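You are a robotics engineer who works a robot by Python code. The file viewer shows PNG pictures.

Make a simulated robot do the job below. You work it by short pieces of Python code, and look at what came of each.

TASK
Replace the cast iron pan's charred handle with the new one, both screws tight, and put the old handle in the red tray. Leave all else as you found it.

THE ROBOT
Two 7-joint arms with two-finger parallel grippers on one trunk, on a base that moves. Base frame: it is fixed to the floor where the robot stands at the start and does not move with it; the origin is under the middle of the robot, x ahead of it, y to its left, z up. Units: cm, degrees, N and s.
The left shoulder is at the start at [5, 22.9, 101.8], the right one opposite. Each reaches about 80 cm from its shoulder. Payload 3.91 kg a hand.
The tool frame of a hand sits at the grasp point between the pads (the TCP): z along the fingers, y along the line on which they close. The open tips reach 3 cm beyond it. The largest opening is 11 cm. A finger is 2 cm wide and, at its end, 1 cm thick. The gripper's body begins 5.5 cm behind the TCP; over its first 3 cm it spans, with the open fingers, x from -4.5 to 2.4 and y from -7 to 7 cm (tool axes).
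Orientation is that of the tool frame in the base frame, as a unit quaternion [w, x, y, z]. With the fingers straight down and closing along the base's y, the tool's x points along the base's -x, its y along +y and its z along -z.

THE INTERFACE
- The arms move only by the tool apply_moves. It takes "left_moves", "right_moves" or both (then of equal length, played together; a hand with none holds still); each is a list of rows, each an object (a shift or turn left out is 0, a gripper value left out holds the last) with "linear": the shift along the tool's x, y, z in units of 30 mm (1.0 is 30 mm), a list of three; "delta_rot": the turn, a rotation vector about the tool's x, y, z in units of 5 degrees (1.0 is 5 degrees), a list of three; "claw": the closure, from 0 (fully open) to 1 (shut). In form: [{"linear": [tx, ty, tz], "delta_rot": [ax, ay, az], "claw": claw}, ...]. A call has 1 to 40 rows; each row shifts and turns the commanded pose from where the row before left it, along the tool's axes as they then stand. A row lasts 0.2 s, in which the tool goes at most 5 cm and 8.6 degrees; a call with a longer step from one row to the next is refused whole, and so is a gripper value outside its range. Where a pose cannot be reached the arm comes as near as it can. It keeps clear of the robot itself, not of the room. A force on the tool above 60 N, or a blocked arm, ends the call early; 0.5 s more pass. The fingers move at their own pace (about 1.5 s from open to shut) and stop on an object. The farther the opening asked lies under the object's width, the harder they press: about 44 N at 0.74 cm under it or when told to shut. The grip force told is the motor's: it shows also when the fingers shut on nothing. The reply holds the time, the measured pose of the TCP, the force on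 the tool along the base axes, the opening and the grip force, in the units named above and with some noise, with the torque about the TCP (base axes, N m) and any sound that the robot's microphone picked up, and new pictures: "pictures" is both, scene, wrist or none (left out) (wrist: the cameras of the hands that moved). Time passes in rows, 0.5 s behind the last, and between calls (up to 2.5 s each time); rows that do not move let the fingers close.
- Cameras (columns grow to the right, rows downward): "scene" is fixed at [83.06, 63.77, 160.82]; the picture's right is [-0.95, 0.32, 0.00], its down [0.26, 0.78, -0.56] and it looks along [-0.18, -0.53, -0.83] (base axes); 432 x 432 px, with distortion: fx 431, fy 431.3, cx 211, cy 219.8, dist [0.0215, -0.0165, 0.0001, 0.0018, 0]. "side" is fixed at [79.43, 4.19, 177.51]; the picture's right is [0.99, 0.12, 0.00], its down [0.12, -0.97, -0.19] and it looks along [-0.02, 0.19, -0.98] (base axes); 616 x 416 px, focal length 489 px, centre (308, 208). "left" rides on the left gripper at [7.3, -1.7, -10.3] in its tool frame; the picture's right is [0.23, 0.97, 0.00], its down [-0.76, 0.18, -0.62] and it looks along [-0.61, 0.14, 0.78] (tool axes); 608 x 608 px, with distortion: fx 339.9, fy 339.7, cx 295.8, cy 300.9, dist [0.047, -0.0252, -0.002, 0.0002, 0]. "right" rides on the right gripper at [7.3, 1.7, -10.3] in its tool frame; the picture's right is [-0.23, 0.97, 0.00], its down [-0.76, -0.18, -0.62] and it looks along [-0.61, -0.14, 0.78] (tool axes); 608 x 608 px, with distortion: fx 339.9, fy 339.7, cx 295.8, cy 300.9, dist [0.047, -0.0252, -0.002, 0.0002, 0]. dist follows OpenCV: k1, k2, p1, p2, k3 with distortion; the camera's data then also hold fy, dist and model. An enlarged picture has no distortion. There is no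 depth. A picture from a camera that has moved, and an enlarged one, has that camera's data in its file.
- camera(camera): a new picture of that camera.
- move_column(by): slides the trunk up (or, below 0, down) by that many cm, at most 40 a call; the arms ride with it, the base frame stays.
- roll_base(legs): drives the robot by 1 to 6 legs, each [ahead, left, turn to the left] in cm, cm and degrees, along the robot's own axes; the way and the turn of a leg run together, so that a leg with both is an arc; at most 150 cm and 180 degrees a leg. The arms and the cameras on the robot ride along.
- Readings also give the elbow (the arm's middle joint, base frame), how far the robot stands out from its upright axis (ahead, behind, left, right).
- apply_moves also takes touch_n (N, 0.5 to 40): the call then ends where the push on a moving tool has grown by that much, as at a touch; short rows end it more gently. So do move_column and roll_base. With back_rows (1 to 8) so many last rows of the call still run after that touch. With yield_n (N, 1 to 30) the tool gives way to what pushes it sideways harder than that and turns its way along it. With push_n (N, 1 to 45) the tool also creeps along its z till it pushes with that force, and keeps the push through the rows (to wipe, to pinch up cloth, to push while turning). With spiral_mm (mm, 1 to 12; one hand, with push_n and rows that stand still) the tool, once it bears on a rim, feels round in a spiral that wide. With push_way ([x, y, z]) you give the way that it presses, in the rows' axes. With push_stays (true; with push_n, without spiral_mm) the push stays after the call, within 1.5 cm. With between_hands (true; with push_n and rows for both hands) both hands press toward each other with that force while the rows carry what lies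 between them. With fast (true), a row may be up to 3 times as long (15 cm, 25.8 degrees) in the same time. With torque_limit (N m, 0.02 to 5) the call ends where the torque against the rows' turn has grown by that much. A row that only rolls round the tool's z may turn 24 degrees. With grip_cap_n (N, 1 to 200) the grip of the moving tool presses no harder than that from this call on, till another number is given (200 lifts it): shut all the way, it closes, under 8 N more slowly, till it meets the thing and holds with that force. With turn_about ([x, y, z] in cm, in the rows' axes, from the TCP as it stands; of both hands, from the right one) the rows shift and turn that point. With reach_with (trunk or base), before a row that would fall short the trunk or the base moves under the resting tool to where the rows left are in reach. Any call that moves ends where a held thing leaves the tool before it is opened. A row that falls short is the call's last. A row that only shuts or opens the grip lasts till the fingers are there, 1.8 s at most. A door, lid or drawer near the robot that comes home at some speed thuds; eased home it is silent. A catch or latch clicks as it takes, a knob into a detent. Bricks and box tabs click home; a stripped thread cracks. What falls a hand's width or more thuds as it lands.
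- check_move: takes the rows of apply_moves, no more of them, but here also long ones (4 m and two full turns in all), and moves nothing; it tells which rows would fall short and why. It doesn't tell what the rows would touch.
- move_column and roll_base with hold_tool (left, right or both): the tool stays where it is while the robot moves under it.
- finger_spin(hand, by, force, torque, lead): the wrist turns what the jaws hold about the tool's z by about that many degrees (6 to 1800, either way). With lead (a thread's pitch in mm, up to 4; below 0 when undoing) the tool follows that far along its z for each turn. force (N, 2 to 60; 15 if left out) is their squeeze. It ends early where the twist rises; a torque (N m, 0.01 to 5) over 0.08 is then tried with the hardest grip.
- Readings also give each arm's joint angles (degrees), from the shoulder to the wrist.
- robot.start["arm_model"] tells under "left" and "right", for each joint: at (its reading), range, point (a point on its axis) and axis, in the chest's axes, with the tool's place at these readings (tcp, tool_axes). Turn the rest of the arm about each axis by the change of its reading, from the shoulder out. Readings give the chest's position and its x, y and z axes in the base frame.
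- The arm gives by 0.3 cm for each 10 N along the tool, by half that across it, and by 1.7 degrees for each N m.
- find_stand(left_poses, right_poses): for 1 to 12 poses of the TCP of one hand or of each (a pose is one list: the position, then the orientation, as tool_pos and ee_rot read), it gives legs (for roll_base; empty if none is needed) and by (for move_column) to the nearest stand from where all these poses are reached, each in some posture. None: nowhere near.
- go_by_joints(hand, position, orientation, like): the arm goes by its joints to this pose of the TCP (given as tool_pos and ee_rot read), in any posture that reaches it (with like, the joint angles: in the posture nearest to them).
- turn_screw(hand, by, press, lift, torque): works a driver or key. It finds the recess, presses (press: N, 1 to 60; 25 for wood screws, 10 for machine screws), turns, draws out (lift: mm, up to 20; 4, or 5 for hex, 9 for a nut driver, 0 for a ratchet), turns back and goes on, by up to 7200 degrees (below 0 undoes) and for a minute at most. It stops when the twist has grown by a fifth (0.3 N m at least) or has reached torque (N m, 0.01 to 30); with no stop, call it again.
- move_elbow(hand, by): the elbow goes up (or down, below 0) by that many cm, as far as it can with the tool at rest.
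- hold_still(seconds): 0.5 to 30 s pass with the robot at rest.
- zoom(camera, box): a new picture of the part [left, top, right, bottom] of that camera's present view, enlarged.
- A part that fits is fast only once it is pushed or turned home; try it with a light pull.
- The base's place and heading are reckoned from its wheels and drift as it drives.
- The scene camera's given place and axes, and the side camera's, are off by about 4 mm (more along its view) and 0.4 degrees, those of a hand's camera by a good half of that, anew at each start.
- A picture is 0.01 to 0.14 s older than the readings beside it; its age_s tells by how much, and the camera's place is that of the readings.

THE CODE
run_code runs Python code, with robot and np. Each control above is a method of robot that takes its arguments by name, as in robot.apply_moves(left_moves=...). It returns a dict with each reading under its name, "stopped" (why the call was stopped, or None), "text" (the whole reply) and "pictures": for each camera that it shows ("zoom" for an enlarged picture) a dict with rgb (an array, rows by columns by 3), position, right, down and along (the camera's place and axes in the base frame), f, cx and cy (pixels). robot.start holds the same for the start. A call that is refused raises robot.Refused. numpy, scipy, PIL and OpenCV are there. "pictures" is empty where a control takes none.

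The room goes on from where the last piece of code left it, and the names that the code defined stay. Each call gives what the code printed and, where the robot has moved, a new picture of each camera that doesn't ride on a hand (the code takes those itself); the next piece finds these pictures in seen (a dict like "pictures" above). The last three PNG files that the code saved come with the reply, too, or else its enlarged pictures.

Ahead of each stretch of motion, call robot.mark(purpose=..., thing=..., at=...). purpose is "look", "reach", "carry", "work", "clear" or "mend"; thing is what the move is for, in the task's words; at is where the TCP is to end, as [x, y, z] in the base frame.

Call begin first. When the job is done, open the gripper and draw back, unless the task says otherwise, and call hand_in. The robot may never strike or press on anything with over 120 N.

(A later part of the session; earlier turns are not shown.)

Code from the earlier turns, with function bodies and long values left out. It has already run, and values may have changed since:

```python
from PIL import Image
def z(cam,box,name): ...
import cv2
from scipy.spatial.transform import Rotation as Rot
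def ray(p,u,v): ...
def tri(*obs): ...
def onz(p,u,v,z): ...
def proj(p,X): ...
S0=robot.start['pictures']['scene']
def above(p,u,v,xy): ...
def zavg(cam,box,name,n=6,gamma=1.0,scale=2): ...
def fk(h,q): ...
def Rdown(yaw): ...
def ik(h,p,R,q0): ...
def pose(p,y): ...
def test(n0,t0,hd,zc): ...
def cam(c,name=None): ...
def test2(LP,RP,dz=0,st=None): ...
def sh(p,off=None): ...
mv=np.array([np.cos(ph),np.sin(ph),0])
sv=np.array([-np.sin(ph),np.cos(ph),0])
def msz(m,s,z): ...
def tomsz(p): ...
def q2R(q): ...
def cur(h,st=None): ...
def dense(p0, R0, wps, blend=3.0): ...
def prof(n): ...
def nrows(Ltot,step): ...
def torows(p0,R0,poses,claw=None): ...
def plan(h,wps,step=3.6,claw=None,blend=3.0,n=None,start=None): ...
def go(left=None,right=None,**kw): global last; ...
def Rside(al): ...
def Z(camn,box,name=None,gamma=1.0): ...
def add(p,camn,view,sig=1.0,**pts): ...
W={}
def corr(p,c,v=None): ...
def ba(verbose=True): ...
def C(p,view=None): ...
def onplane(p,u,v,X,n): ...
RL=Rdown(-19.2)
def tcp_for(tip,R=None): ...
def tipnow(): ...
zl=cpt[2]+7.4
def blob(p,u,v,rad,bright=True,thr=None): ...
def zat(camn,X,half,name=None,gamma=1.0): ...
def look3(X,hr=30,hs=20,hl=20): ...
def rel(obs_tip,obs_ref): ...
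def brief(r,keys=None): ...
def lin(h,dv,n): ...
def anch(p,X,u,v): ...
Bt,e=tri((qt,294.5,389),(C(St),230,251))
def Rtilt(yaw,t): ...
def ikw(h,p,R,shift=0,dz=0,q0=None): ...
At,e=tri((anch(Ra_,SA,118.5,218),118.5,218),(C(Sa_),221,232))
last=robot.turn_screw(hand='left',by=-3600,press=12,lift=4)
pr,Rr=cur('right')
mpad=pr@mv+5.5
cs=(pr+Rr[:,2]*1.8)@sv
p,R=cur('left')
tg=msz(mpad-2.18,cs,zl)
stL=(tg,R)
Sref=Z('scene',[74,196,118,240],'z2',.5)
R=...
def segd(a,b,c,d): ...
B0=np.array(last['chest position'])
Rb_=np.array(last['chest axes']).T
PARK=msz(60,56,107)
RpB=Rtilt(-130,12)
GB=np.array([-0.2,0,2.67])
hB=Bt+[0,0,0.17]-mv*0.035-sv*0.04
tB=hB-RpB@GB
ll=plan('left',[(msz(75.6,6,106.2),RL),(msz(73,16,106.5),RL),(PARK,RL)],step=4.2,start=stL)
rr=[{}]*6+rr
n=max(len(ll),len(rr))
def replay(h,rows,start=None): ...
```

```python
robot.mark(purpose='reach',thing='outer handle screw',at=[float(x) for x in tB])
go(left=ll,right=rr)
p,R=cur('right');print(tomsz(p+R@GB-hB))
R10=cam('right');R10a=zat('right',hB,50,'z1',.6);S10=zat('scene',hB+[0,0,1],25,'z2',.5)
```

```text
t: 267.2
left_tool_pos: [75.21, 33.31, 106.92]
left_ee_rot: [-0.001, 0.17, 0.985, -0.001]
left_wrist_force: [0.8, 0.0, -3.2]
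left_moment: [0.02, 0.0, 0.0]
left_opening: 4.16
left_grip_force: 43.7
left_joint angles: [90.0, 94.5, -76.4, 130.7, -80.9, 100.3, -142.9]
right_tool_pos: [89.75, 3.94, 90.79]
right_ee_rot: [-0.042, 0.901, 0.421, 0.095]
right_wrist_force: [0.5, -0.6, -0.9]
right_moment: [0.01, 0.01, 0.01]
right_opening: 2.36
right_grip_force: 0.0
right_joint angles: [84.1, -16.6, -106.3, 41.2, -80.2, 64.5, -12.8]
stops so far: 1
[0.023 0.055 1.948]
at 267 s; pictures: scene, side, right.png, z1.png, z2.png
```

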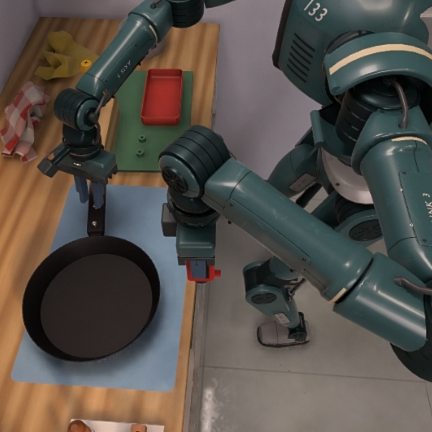

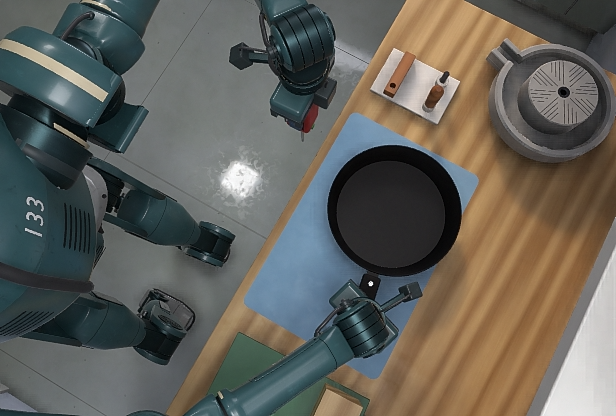

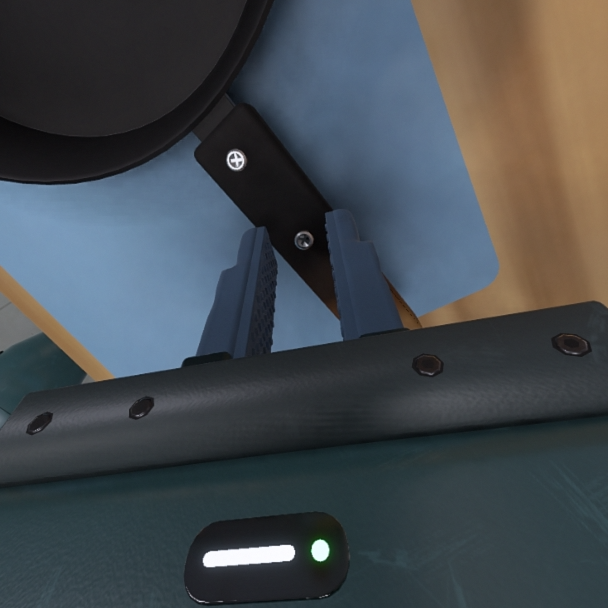

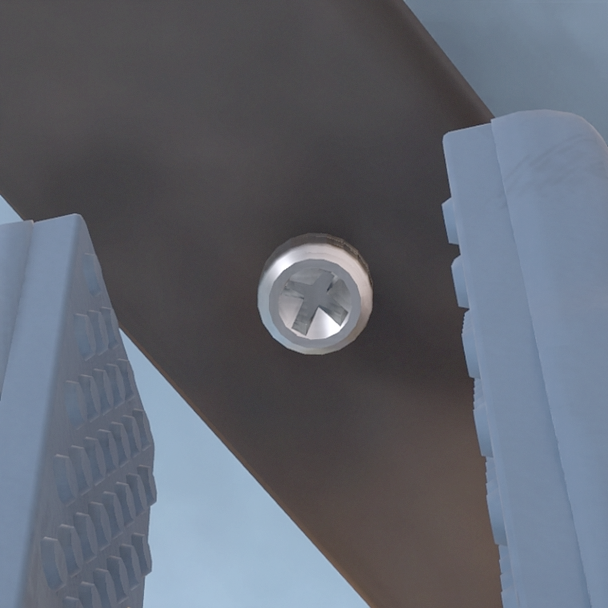

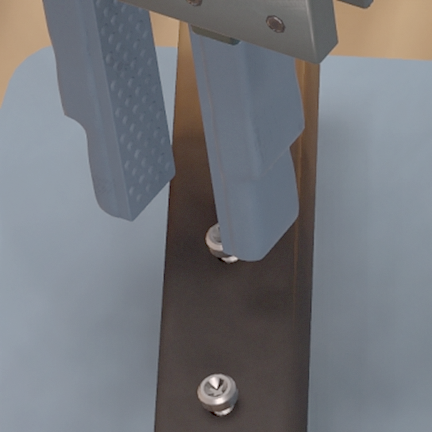

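```python
L10=zat('left',hB+[0,0,1],28,'z3',.6);R10b=zat('right',At+[0,0,.4],50,'z1',.6)
p,R=cur('right')
def totool(X,h='right'):
    p,R=cur(h);return R.T@(np.array(X)-p)
def fromtool(x,h='right'):
    p,R=cur(h);return p+R@np.array(x)
for x in([1,1.2,3],[-1,1.2,3],[1,-1.2,3],[-1,-1.2,3]):
    print(x,proj(C(R10a),fromtool(x)),proj(C(S10),fromtool(x)),proj(C(L10),fromtool(x)))
for nm,a_,b_ in[('+x+y',(443,134),(132,221)),('+x-y',(79,213),(224,253))]:
    X,e=tri((C(R10a),*a_),(C(S10),*b_));print(nm,totool(X),e)
X,e=tri((C(R10a),314.5,302),(C(Sref),205.5,88));print('head top',totool(X),tomsz(X),e)
```

```text
[1, 1.2, 3] [427.635 164.89 ] [139.406 219.271] [368.778 484.633]
[-1, 1.2, 3] [476.087 409.99 ] [184.252 169.514] [191.024 383.072]
[1, -1.2, 3] [ 88.813 237.827] [225.975 248.325] [415.199 340.574]
[-1, -1.2, 3] [162.616 471.949] [269.77 197.87] [232.097 234.378]
+x+y [1.169 1.327 2.994] [0.031, 0.031]
+x-y [ 1.166 -1.228  3.023] [0.02, 0.02]
head top [-0.651  0.076  4.431] [83.65  33.463 86.321] [0.026, 0.026]
at 267 s; pictures: z3.png, z1.png
```

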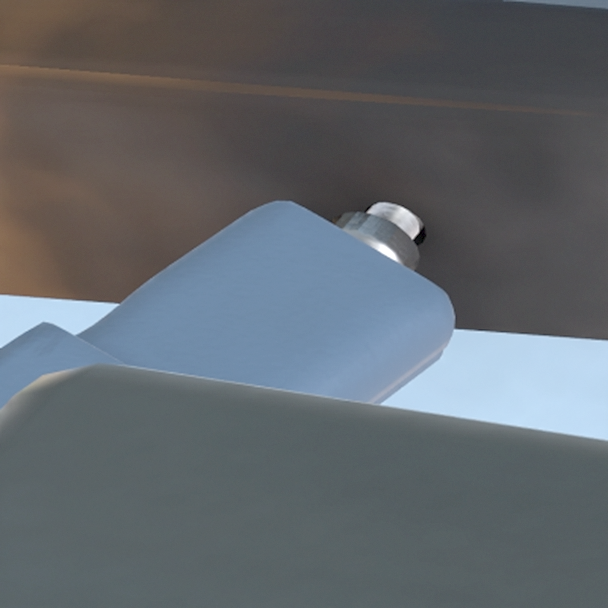

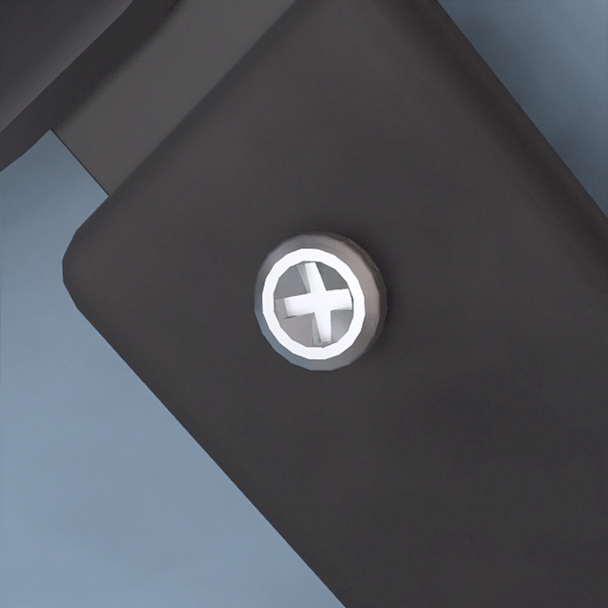

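```python
FO=np.array([0.13,0.05,0.0])
hc=X-[0,0,0.25];p,R=cur('right');tg=hc-R@(np.array([-0.3,0,2.63])+FO);print(tomsz(tg-p))
go(right=plan('right',[(tg,R)],step=0.4),touch_n=3)
print(tomsz(cur('right')[0]-tg))
R11a=zat('right',hB,50,'z1',.6);S11=zat('scene',hB+[0,0,1],25,'z2',.5);L11=zat('left',hB+[0,0,1],28,'z3',.6)
```

```text
[-0.003 -0.105 -2.111]
t: 269.2
left_tool_pos: [75.2, 33.32, 106.92]
left_ee_rot: [-0.001, 0.17, 0.985, -0.001]
left_wrist_force: [-1.2, 0.4, -3.3]
left_moment: [-0.01, 0.0, -0.03]
left_opening: 4.16
left_grip_force: 43.9
left_joint angles: [90.0, 94.5, -76.4, 130.7, -80.9, 100.3, -142.8]
right_tool_pos: [89.67, 4.07, 88.6]
right_ee_rot: [-0.042, 0.901, 0.421, 0.095]
right_wrist_force: [0.4, 0.7, 0.3]
right_moment: [0.03, 0.0, 0.0]
right_opening: 2.36
right_grip_force: 0.0
right_joint angles: [81.7, -17.3, -107.1, 39.3, -81.0, 63.0, -13.8]
stops so far: 1
[-0.115  0.201 -0.079]
at 269 s; pictures: scene, side, z1.png, z2.png, z3.png
```

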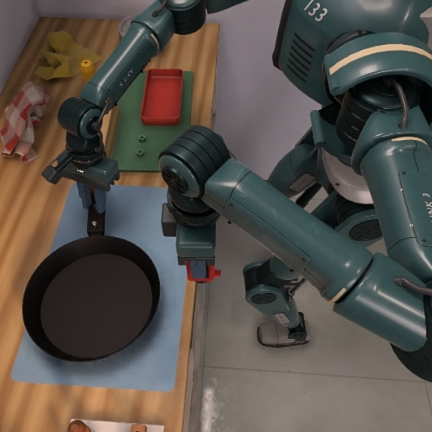

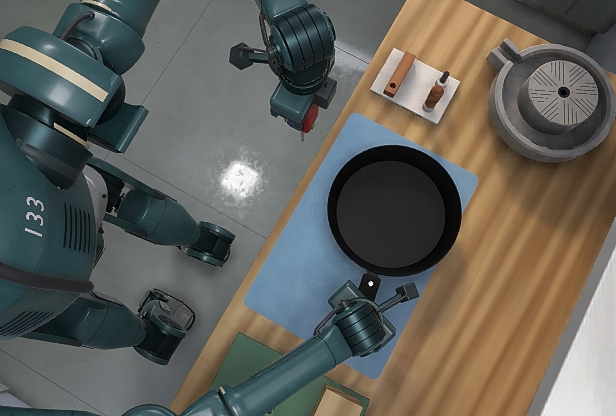

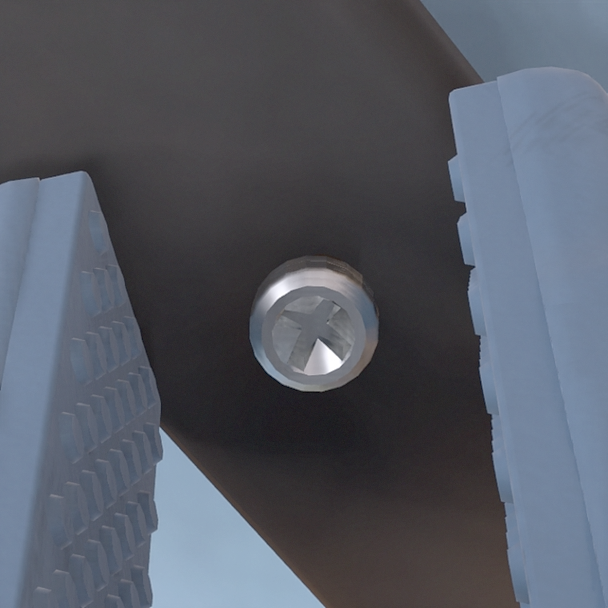

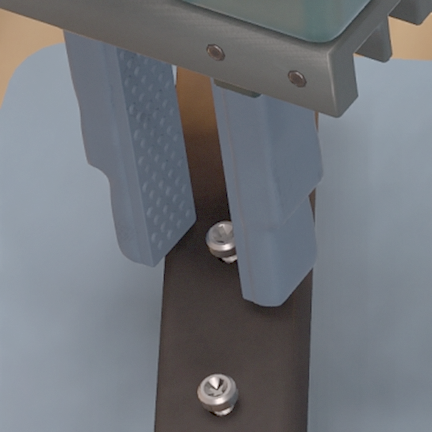

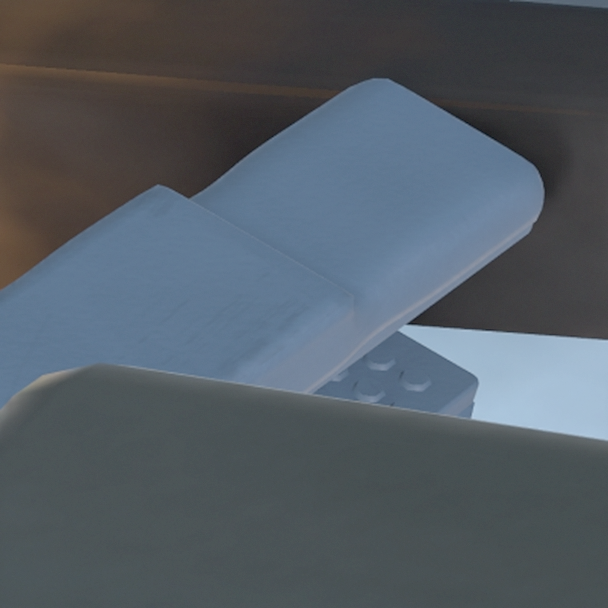

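```python
X1,e=tri((C(R11a),450,91),(C(S11),155,266));print(totool(X1),e)
X,e=tri((C(R11a),312,335),(C(Sref),205.5,88));print('head top',totool(X),tomsz(X),e)
p,R=cur('right')
for uv in[(450,91),(87,171),(161,400)]:print(totool(onplane(C(R11a),*uv,fromtool([0,0,3]),R[:,2])))
for uv in[(155,266),(195.5,218)]:print(totool(onplane(C(S11),*uv,fromtool([0,0,3]),R[:,2])))
```

```text
[0.98  1.413 2.753] [0.058, 0.058]
head top [-0.296  0.178  2.196] [83.577 33.42  86.391] [0.072, 0.072]
[0.809 1.384 3.   ]
[ 0.795 -1.185  3.   ]
[-1.143 -1.168  3.   ]
[0.838 1.591 3.   ]
[-1.084  1.635  3.   ]
at 269 s; pictures: none, as the robot has not moved
```

```python
go(right=[{'claw':1.0}],grip_cap_n=15)
robot.mark(purpose='carry',thing='outer handle screw',at=[float(x) for x in W['nB']+[0,0,0.57]-RpB@GB])
go(right=lin('right',[0,0,0.3],2)+lin('right',[0,0,1.2],4)+lin('right',[0,0,1.8],3),touch_n=5)
R12a=Z('right',[250,180,350,280],'z1',.6);S12=zat('scene',hB+[0,0,1.5],25,'z2',.5);L12=zat('left',hB+[0,0,2],28,'z3',.6)
```

```text
t: 270.5
left_tool_pos: [75.22, 33.33, 106.91]
left_ee_rot: [-0.001, 0.17, 0.985, -0.001]
left_wrist_force: [0.4, 0.3, -3.3]
left_mean force: [-0.03, 0.12, -3.25]
left_moment: [-0.04, -0.05, 0.01]
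left_opening: 4.16
left_grip_force: 43.5
left_joint angles: [90.0, 94.5, -76.4, 130.7, -80.9, 100.3, -142.8]
right_tool_pos: [89.68, 4.08, 88.6]
right_ee_rot: [-0.042, 0.901, 0.421, 0.095]
right_wrist_force: [1.9, 0.5, 0.6]
right_mean force: [0.17, 0.17, 0.37]
right_moment: [0.03, -0.04, -0.02]
right_opening: 0.82
right_grip_force: 29.6
right_joint angles: [81.7, -17.2, -107.2, 39.5, -81.0, 62.9, -13.7]
stops so far: 1
t: 272.9
left_tool_pos: [75.21, 33.3, 106.92]
left_ee_rot: [-0.001, 0.17, 0.985, -0.001]
left_wrist_force: [-0.3, 0.4, -2.8]
left_moment: [0.01, -0.06, 0.0]
left_opening: 4.16
left_grip_force: 43.7
left_joint angles: [90.0, 94.5, -76.4, 130.7, -80.9, 100.3, -142.8]
right_tool_pos: [89.69, 3.86, 91.93]
right_ee_rot: [-0.041, 0.901, 0.421, 0.094]
right_wrist_force: [0.1, 0.5, -0.2]
right_moment: [0.04, 0.01, 0.0]
right_opening: 0.81
right_grip_force: 29.4
right_joint angles: [85.7, -15.5, -105.6, 43.6, -80.1, 65.4, -11.6]
stops so far: 1
at 273 s; pictures: scene, side, z1.png, z2.png, z3.png
```

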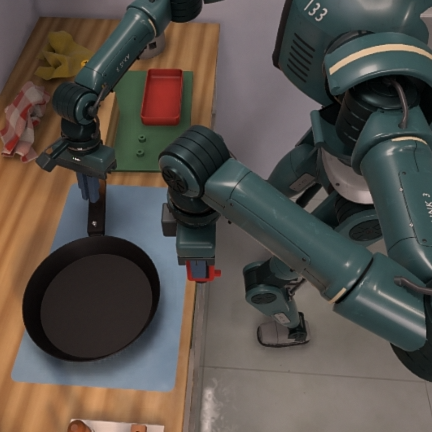

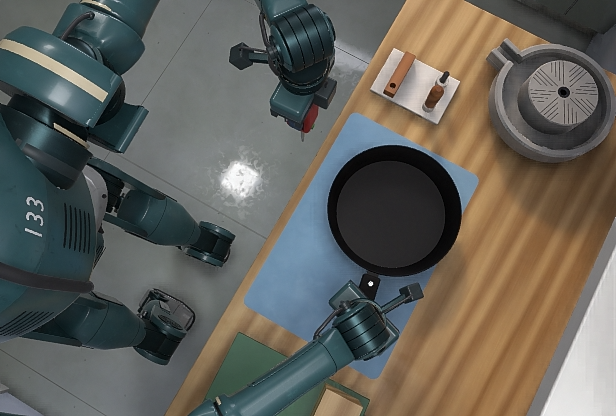

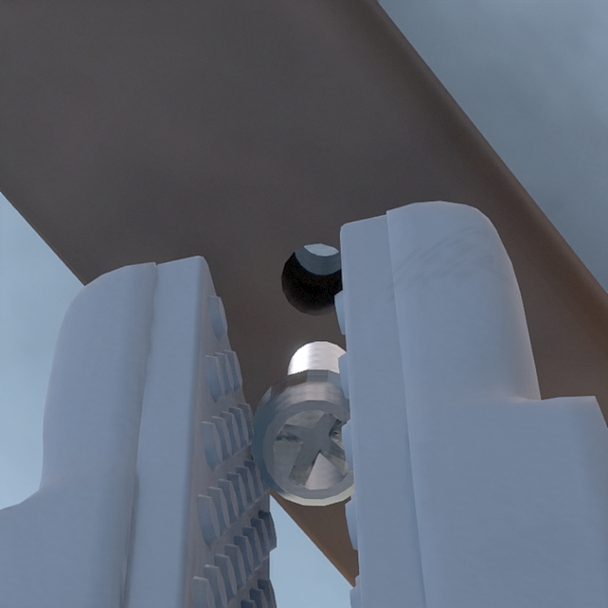

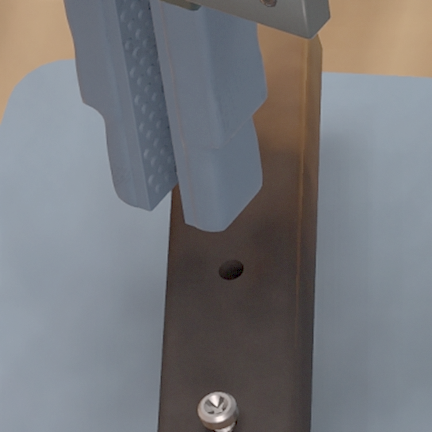

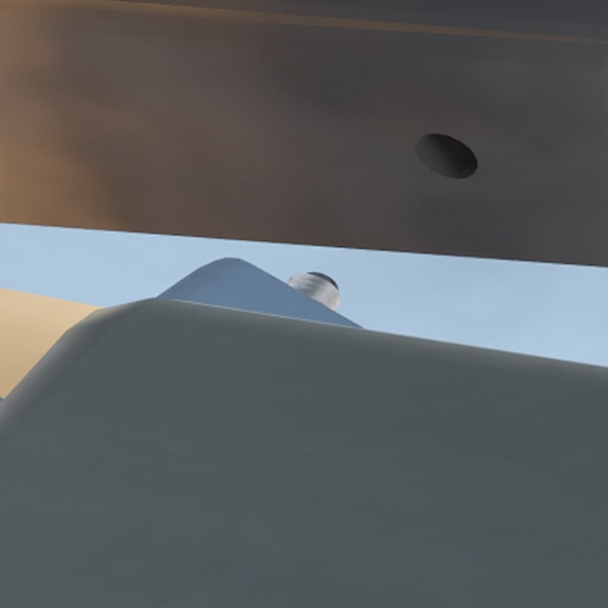

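```python
E,e=tri((C(R12a),318,371),(C(L12),316,288));print('end',totool(E),e)
Hh,e=tri((C(R12a),317,279),(C(L12),446.5,156),(C(S12),231,270));print('hole',totool(Hh),tomsz(Hh),e,'end-hole',tomsz(E-Hh))
Hh2,e=tri((C(R12a),317,279),(C(L12),446.5,156));print('end-hole (same 2 cams)',tomsz(E-Hh2),e)
END=totool(E)
tn=W['nB']+[0,0,1.6]-RpB@END
p,R=cur('right')
rr=plan('right',[(msz(75,15,94),RpB),(msz(75,-6,94),RpB),(tn+[0,0,3],RpB),(tn,RpB)],step=3.8,blend=6)
print(len(rr),robot.check_move(right_moves=rr)['text'])
go(right=rr)
print(tomsz(fromtool(END)-W['nB']))
R13=cam('right');R13a=Z('right',[250,180,350,280],'z1',.8);S13=zat('scene',W['nB']+[0,0,1.5],25,'z2',.8)
```

```text
end [-0.533 -0.059  3.884] [0.124, 0.124]
hole [-0.845 -0.087  6.155] [83.533 33.561 85.731] [0.17, 0.113, 0.06] end-hole [-0.041 -0.154  2.288]
end-hole (same 2 cams) [-0.013 -0.141  2.261] [0.141, 0.141]
19 every row is in reach
t: 277.1
left_tool_pos: [75.21, 33.31, 106.91]
left_ee_rot: [-0.002, 0.17, 0.985, -0.001]
left_wrist_force: [0.2, 0.4, -3.2]
left_moment: [0.02, -0.03, 0.01]
left_opening: 4.16
left_grip_force: 43.9
left_joint angles: [89.4, 94.6, -76.0, 130.7, -81.0, 100.2, -142.9]
right_tool_pos: [79.88, -39.94, 88.54]
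right_ee_rot: [-0.047, 0.901, 0.42, 0.096]
right_wrist_force: [-1.3, 0.1, 0.4]
right_moment: [-0.01, -0.02, 0.0]
right_opening: 0.81
right_grip_force: 29.3
right_joint angles: [87.5, 40.1, -112.3, 62.2, -69.3, 60.6, -53.8]
stops so far: 1
[-0.149  0.136  1.31 ]
at 277 s; pictures: scene, side, right.png, z1.png, z2.png
```

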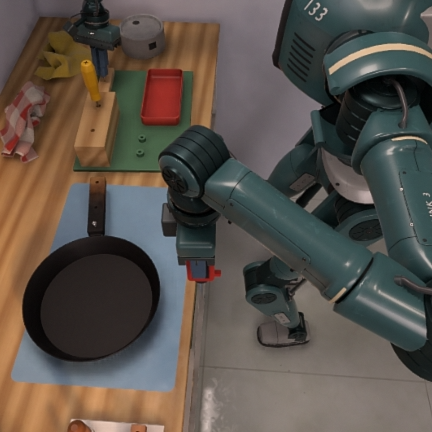

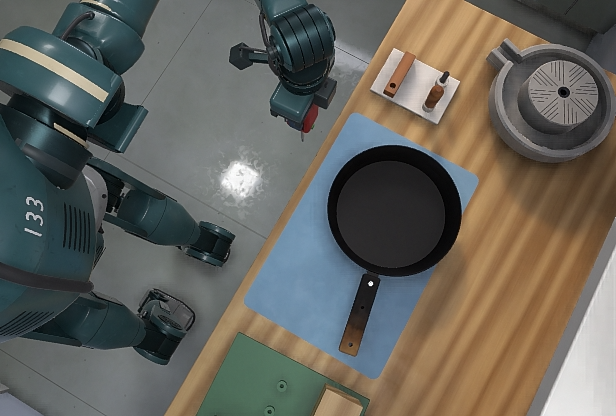

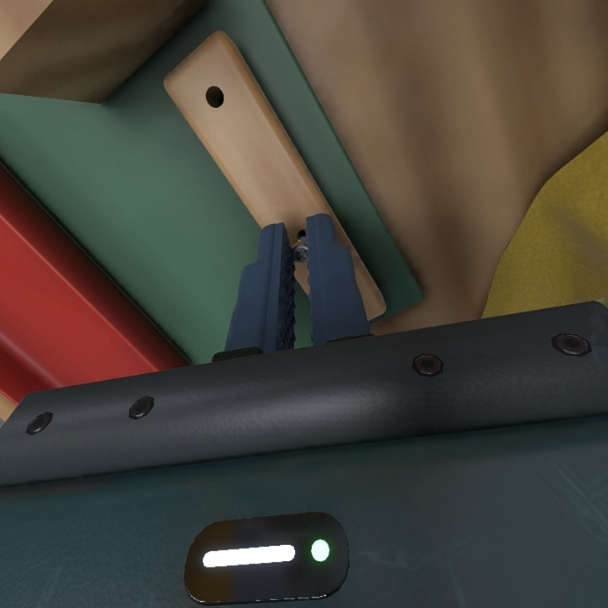

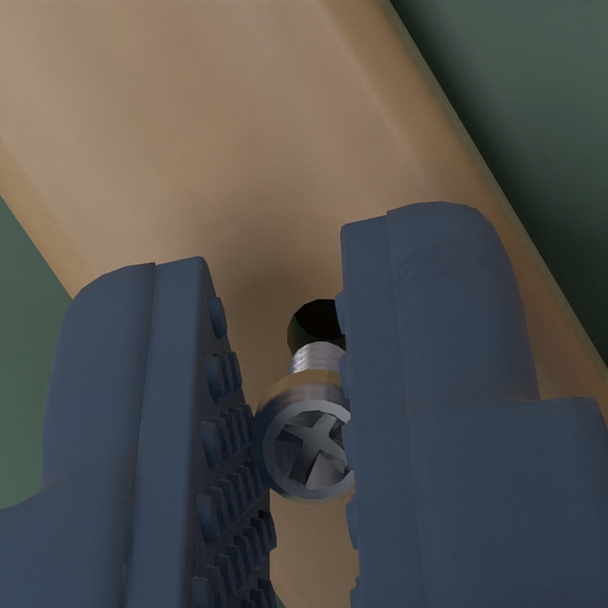

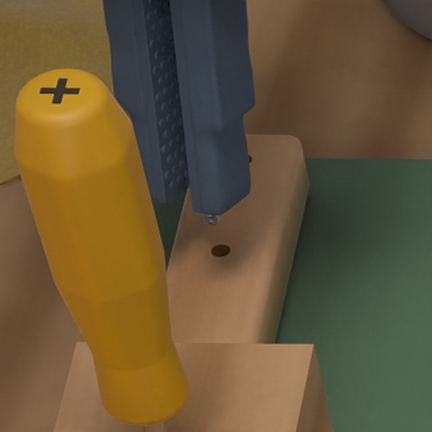

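```python
def crop(p,u,v,h,name,gamma=.7,k=None):
    k=k or max(1,int(440//h));im=(255*(p['rgb']/255.)**gamma).astype(np.uint8)
    im=np.pad(im,((h,h),(h,h),(0,0)))[v:v+2*h,u:u+2*h]
    Image.fromarray(cv2.resize(im,None,fx=k,fy=k,interpolation=cv2.INTER_CUBIC)).save(name+'.png')
    q=dict(p);q['f']=p['f']*k;q['cx']=(p['cx']-(u-h)+.5)*k-.5;q['cy']=(p['cy']-(v-h)+.5)*k-.5;q['rgb']=cv2.resize(im,None,fx=k,fy=k,interpolation=cv2.INTER_CUBIC);return q
S13b=zat('scene',W['nB']+[0,0,.6],10);S13c=crop(S13b,216,216,70,'z2')
R13b=Z('right',[282,218,322,258],'z1',.7);R13c=Z('right',[150,20,280,150],'z3',.8)
```

```text
at 277 s; pictures: z2.png, z1.png, z3.png
```

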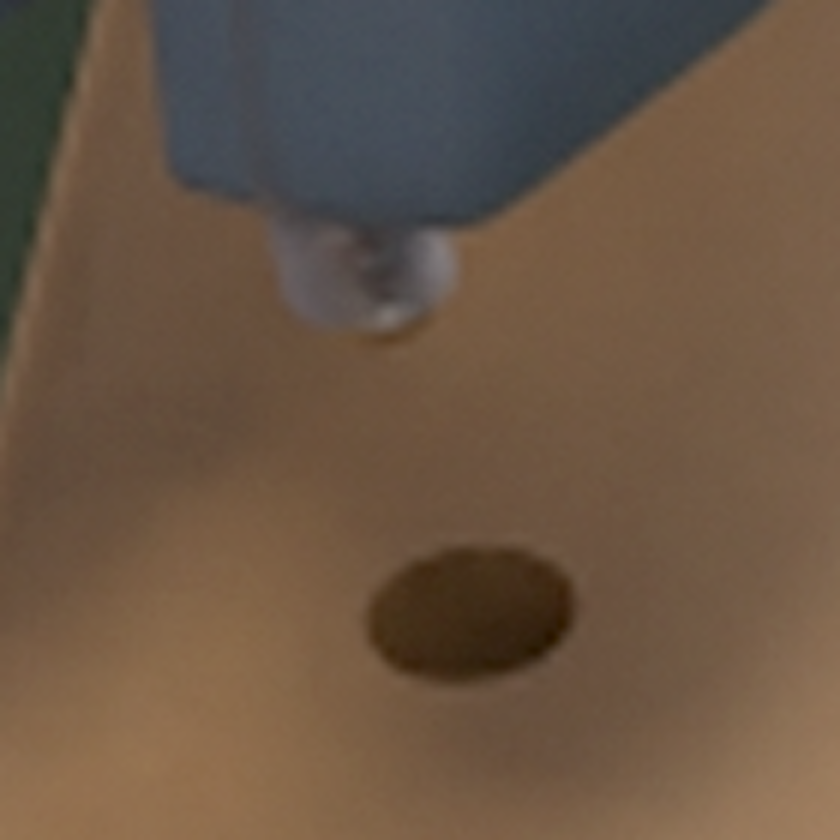

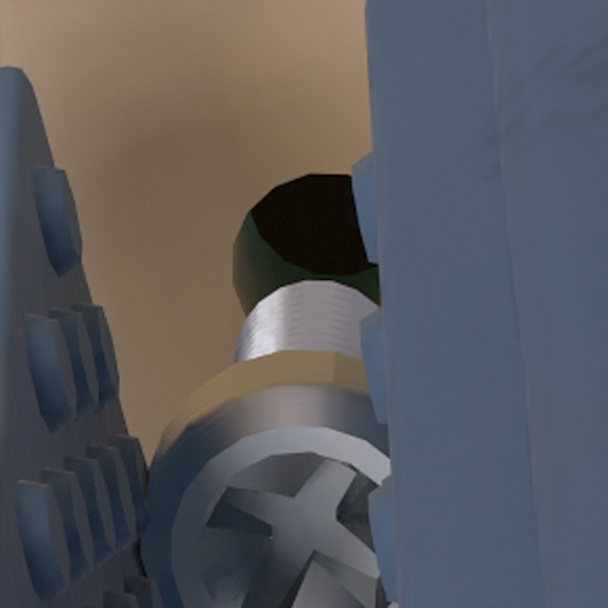

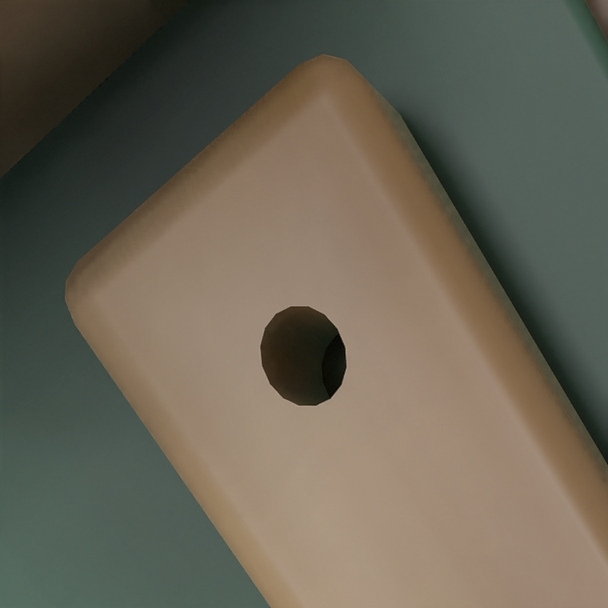

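```python
d=rel([(R13b,320,358),(S13c,367,275)],[(R13b,328,268),(S13c,471,614)])
add(R13b,'right','R13',sig=2,nB=(328,268));add(R13c,'right','R13',nH=(303.5,356))
add(S13c,'scene','S0',sig=6,nB=(471,614))
p,R=cur('right');tg=p-d+[0,0,0.3]
go(right=plan('right',[(tg+[0,0,0.5],R),(tg,R)],step=0.4,blend=.2))
print(tomsz(cur('right')[0]-tg))
S14b=zat('scene',W['nB']+[0,0,.6],10);S14c=crop(S14b,216,216,70,'z2')
R14b=Z('right',[282,218,322,258],'z1',.7)
```

```text
tip [ 88.732 -11.202  84.667] [0.093, 0.093] ref [ 88.685 -11.254  83.425] [0.101, 0.101] rel [0.047 0.052 1.243]
t: 278.1
left_tool_pos: [75.21, 33.31, 106.92]
left_ee_rot: [-0.001, 0.17, 0.985, -0.001]
left_wrist_force: [-0.8, 0.1, -3.5]
left_moment: [-0.02, -0.02, 0.0]
left_opening: 4.16
left_grip_force: 44.2
left_joint angles: [89.4, 94.6, -76.0, 130.7, -81.0, 100.2, -142.9]
right_tool_pos: [79.86, -40.0, 87.68]
right_ee_rot: [-0.047, 0.901, 0.42, 0.096]
right_wrist_force: [0.0, 0.6, -0.3]
right_moment: [0.03, 0.0, -0.01]
right_opening: 0.81
right_grip_force: 28.9
right_joint angles: [86.3, 39.7, -112.1, 61.2, -69.2, 59.9, -54.5]
stops so far: 1
[ 0.048 -0.011  0.083]
at 278 s; pictures: scene, side, z2.png, z1.png
```

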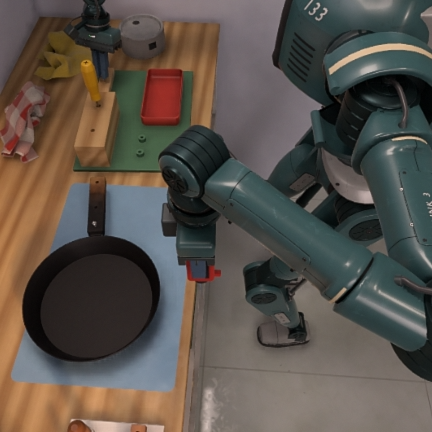

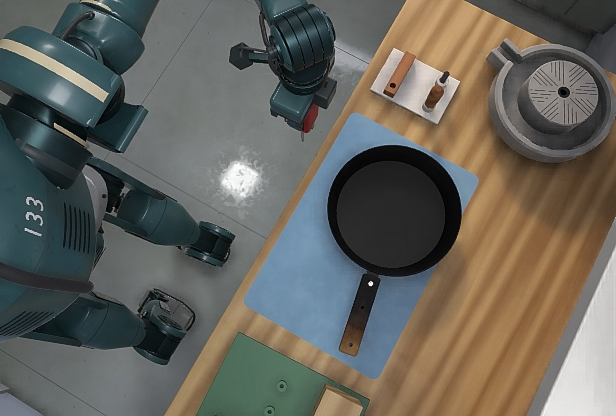

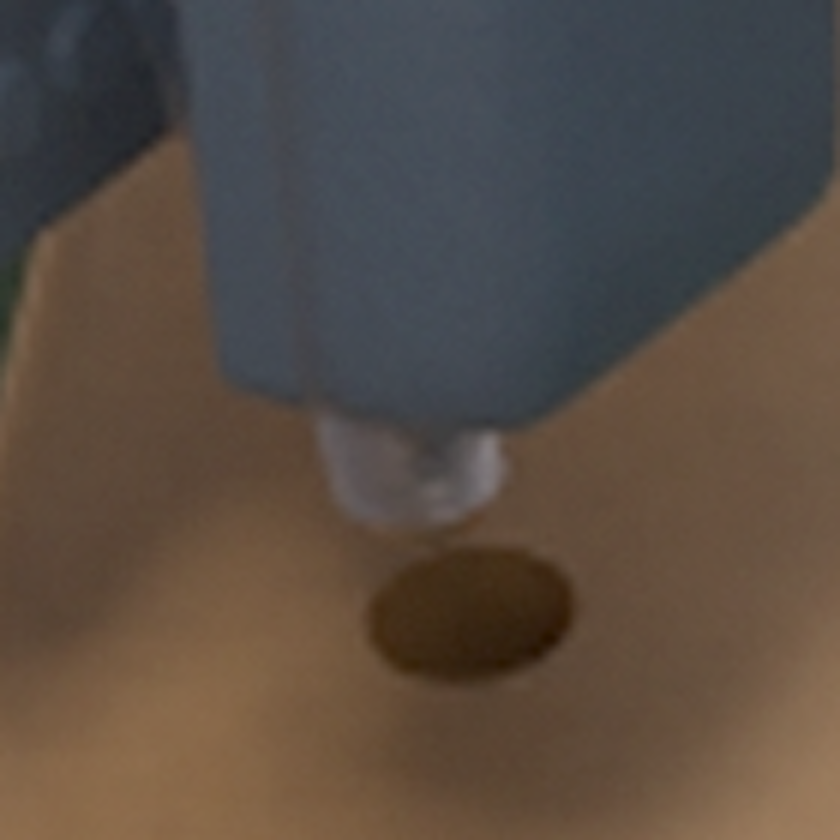

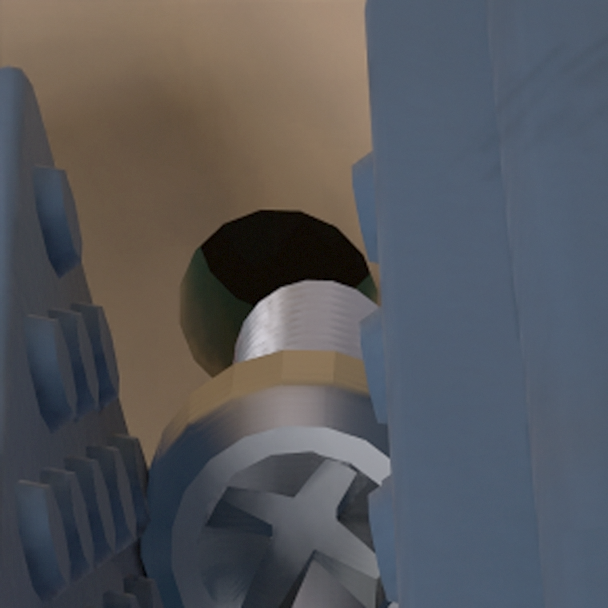

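```python
d=rel([(R14b,320,358),(S14c,415,473)],[(R14b,279,309),(S14c,471,614)])
def relown(p,uv_end,uv_hole,zh,dz):
    a=onz(C(p),*uv_end,zh+dz);b=onz(C(p),*uv_hole,zh);print('own',tomsz(a-b));return a-b
d2=relown(R14b,(320,358),(279,309),83.42,0.38);relown(R13b,(320,358),(328,268),83.42,1.24)
```

```text
tip [ 88.75  -11.306  83.898] [0.114, 0.114] ref [ 88.651 -11.205  83.477] [0.12, 0.12] rel [ 0.098 -0.101  0.421]
own [ 0.096 -0.109  0.38 ]
own [0.054 0.054 1.24 ]
at 278 s; pictures: none, as the robot has not moved
```

```python
p0,R=cur('right')
go(right=lin('right',-mv*0.085+sv*0.075+[0,0,-0.1],1)+lin('right',[0,0,-0.4],4)+lin('right',[0,0,-0.8],4),touch_n=2.5)
print(tomsz(cur('right')[0]-p0))
S14b=zat('scene',W['nB']+[0,0,.6],10);S14c=crop(S14b,216,216,70,'z2')
R14b=Z('right',[282,218,322,258],'z1',.7)
```

```text
t: 280.3
left_tool_pos: [75.21, 33.31, 106.92]
left_ee_rot: [-0.001, 0.17, 0.985, -0.001]
left_wrist_force: [0.1, 0.1, -2.3]
left_moment: [0.0, 0.0, 0.02]
left_opening: 4.16
left_grip_force: 43.5
left_joint angles: [89.4, 94.6, -76.0, 130.7, -81.0, 100.2, -142.9]
right_tool_pos: [79.74, -40.02, 86.33]
right_ee_rot: [-0.046, 0.901, 0.42, 0.097]
right_wrist_force: [-0.6, -0.6, 1.5]
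right_moment: [-0.05, 0.03, 0.01]
right_opening: 0.81
right_grip_force: 29.0
right_joint angles: [84.8, 39.2, -112.1, 60.3, -69.4, 58.6, -54.9]
stops so far: 1
[-0.107 -0.058 -1.35 ]
at 280 s; pictures: scene, side, z2.png, z1.png
```

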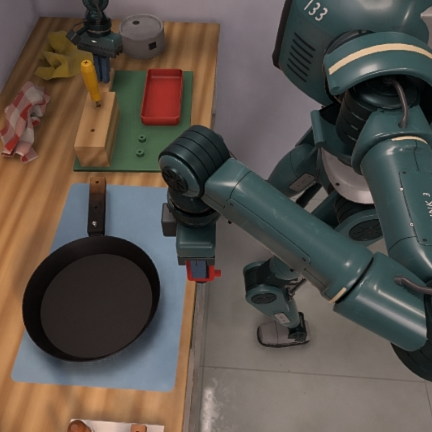

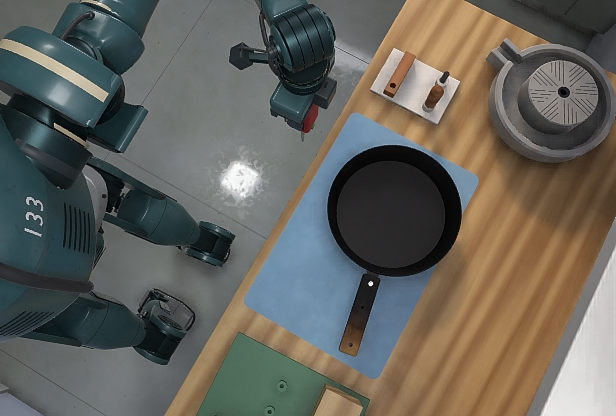

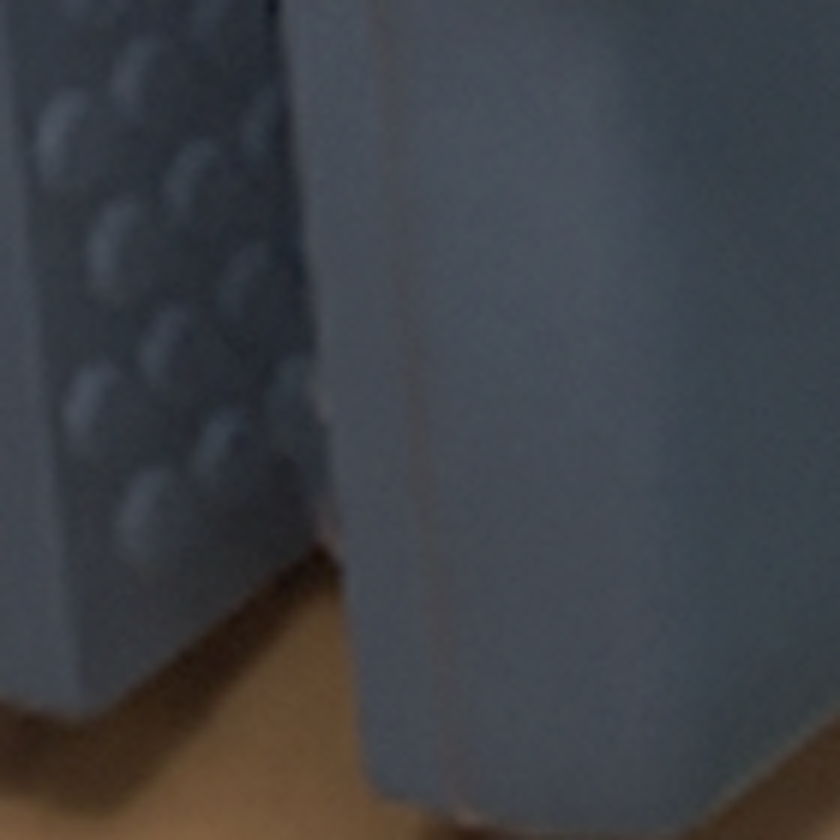

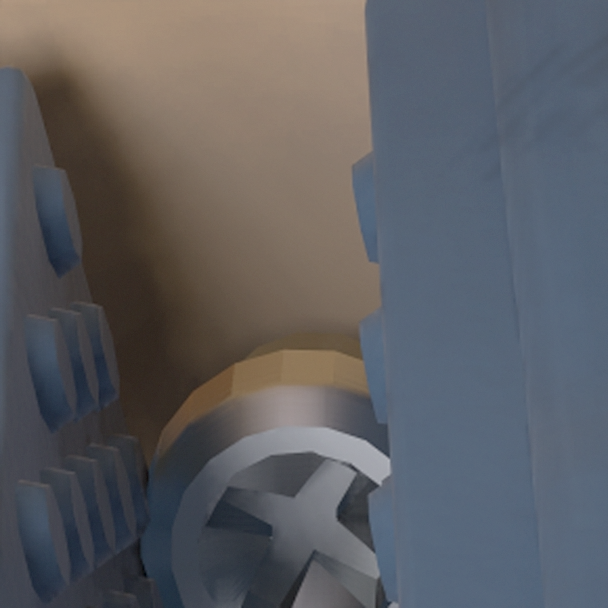

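```python
INS_B=cur('right')
hBr=np.array([89.68,4.08,88.6])+RpB@np.array([-0.3,0.03,2.68]);print(tomsz(hBr),tomsz(hB))
hAr=hBr+(At-Bt)*[1,1,0]+sv*0.04
RpA=Rtilt(-135,17);GA=np.array([-0.4,0,2.68]);tA_=hAr-RpA@GA
p,R=cur('right')
r1=plan('right',[(p+[0,0,6],R),(msz(75,-6,94),RpB),(msz(75,15,94),RpA),(tA_+[0,0,5],RpA),(tA_+[0,0,1.5],RpA)],step=3.8,blend=6)
print(len(r1),robot.check_move(right_moves=r1+torows(tA_+[0,0,1.5],RpA,[(tA_+sv*.3-[0,0,.2],RpA)]))['text'])
robot.mark(purpose='clear',thing='outer handle screw',at=[float(x) for x in p])
go(right=[{'claw':1-2.2/11}])
robot.mark(purpose='reach',thing='inner handle screw',at=[float(x) for x in tA_])
go(right=r1)
print(tomsz(cur('right')[0]-tA_))
R15a=Z('right',[250,180,350,280],'z1',.6);S15=zat('scene',At+[0,0,1],25,'z2',.5);S15n=zat('scene',W['nB']+[0,0,1.5],20,'z3',.8)
```

```text
[83.472 33.582 85.916] [83.576 33.511 86.188]
22 every row is in reach
t: 280.9
left_tool_pos: [75.21, 33.31, 106.91]
left_ee_rot: [-0.001, 0.17, 0.985, -0.001]
left_wrist_force: [0.6, -1.2, -3.4]
left_mean force: [-0.15, 0.1, -3.11]
left_moment: [0.01, 0.0, 0.0]
left_opening: 4.16
left_grip_force: 44.2
left_joint angles: [89.4, 94.6, -76.0, 130.7, -81.0, 100.1, -142.9]
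right_tool_pos: [79.76, -40.0, 86.34]
right_ee_rot: [-0.046, 0.901, 0.42, 0.096]
right_wrist_force: [-0.1, -0.7, 0.5]
right_mean force: [0.17, 0.06, 0.51]
right_moment: [-0.02, -0.01, -0.01]
right_opening: 2.21
right_grip_force: 0.0
right_joint angles: [84.8, 39.2, -112.1, 60.4, -69.5, 58.6, -54.8]
stops so far: 1
t: 285.7
left_tool_pos: [75.21, 33.31, 106.91]
left_ee_rot: [-0.001, 0.17, 0.985, -0.001]
left_wrist_force: [0.2, -0.3, -3.7]
left_moment: [-0.04, -0.01, 0.0]
left_opening: 4.16
left_grip_force: 44.2
left_joint angles: [91.7, 94.5, -78.1, 130.7, -81.0, 100.4, -142.8]
right_tool_pos: [90.69, 8.48, 90.0]
right_ee_rot: [-0.056, 0.914, 0.379, 0.133]
right_wrist_force: [-0.6, 0.6, -0.1]
right_moment: [0.02, -0.01, 0.03]
right_opening: 2.21
right_grip_force: 0.0
right_joint angles: [81.4, -23.0, -106.1, 34.5, -81.6, 59.7, -7.6]
stops so far: 1
[ 0.083 -0.006  1.404]
at 286 s; pictures: scene, side, z1.png, z2.png, z3.png
```

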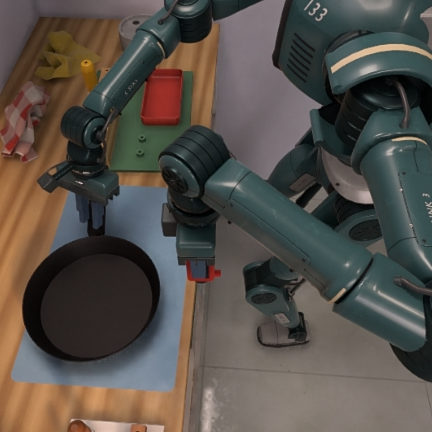

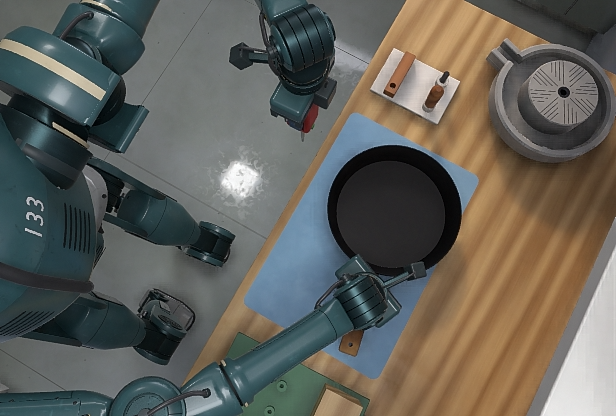

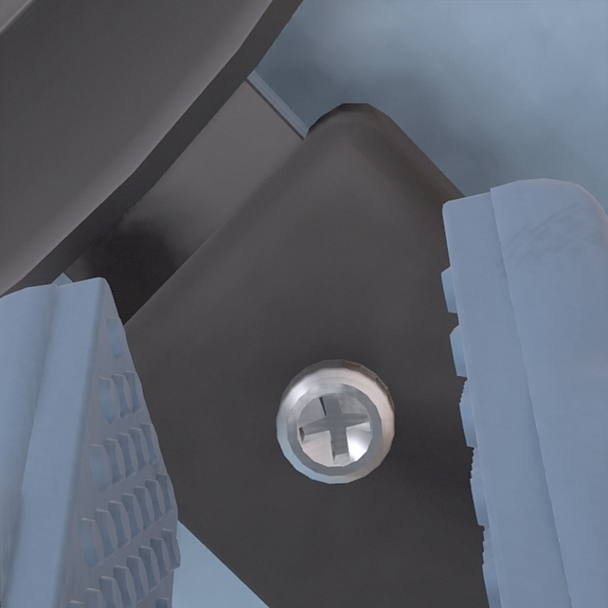

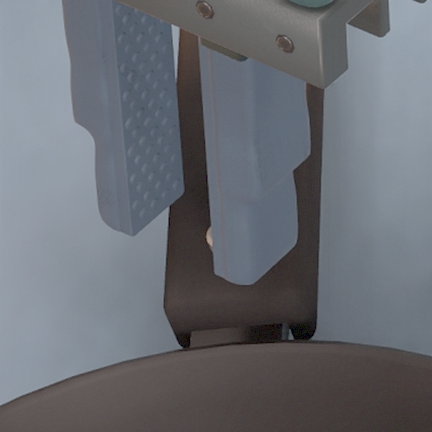

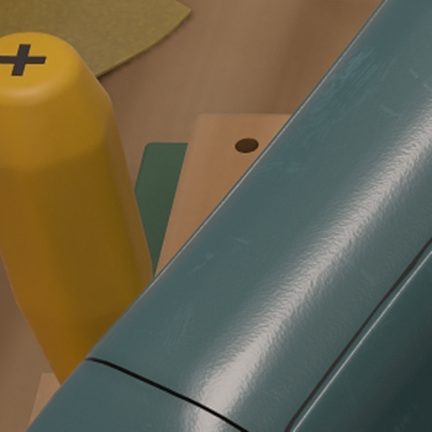

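```python
F1,e1=tri((C(R15a),443,202),(C(S15),133,236));F2,e2=tri((C(R15a),106,277),(C(S15),215,275));print(totool(F1),e1,totool(F2),e2)
X,e=tri((C(R15a),335,430),(C(Sref),196.5,263));print('head top',totool(X),tomsz(X),e)
p,R=cur('right');FO=(totool(F1)+totool(F2))/2-[1,0,3];print(FO)
tg=X-[0,0,0.25]-R@(GA+FO);print(tomsz(tg-p))
print(robot.check_move(right_moves=plan('right',[(tg,R)],step=0.35))['text'])
```

```text
[0.985 1.271 2.896] [0.12, 0.12] [ 0.988 -1.099  2.93 ] [0.147, 0.147]
head top [-0.929  0.114  3.572] [83.011 37.903 86.311] [0.142, 0.142]
[-0.013  0.086 -0.087]
[-0.069 -0.205 -1.336]
every row is in reach
at 286 s; pictures: scene, side
```

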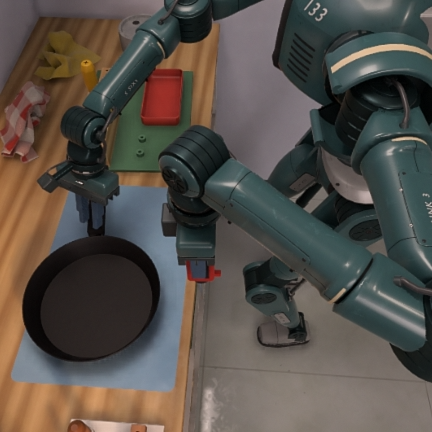

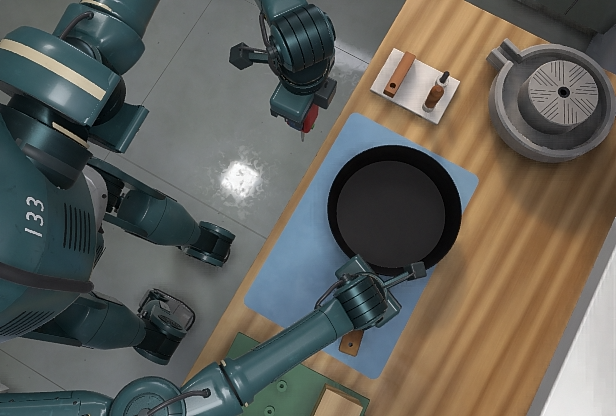

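```python
go(right=plan('right',[(tg,R)],step=0.35),touch_n=3)
print(tomsz(cur('right')[0]-tg))
R16a=Z('right',[250,180,350,280],'z1',.6);S16=zat('scene',At+[0,0,1],25,'z2',.5)
```

```text
t: 287.3
left_tool_pos: [75.21, 33.32, 106.91]
left_ee_rot: [-0.001, 0.17, 0.985, -0.001]
left_wrist_force: [0.1, 0.5, -3.8]
left_moment: [0.01, -0.03, -0.01]
left_opening: 4.16
left_grip_force: 43.9
left_joint angles: [91.7, 94.5, -78.1, 130.7, -81.0, 100.4, -142.8]
right_tool_pos: [90.53, 8.46, 88.6]
right_ee_rot: [-0.056, 0.914, 0.379, 0.133]
right_wrist_force: [-0.2, -0.2, -0.1]
right_moment: [-0.02, 0.0, 0.03]
right_opening: 2.21
right_grip_force: 0.0
right_joint angles: [79.8, -23.3, -106.7, 33.5, -82.1, 58.7, -8.1]
stops so far: 1
[-0.075  0.133 -0.064]
at 287 s; pictures: scene, side, z1.png, z2.png
```

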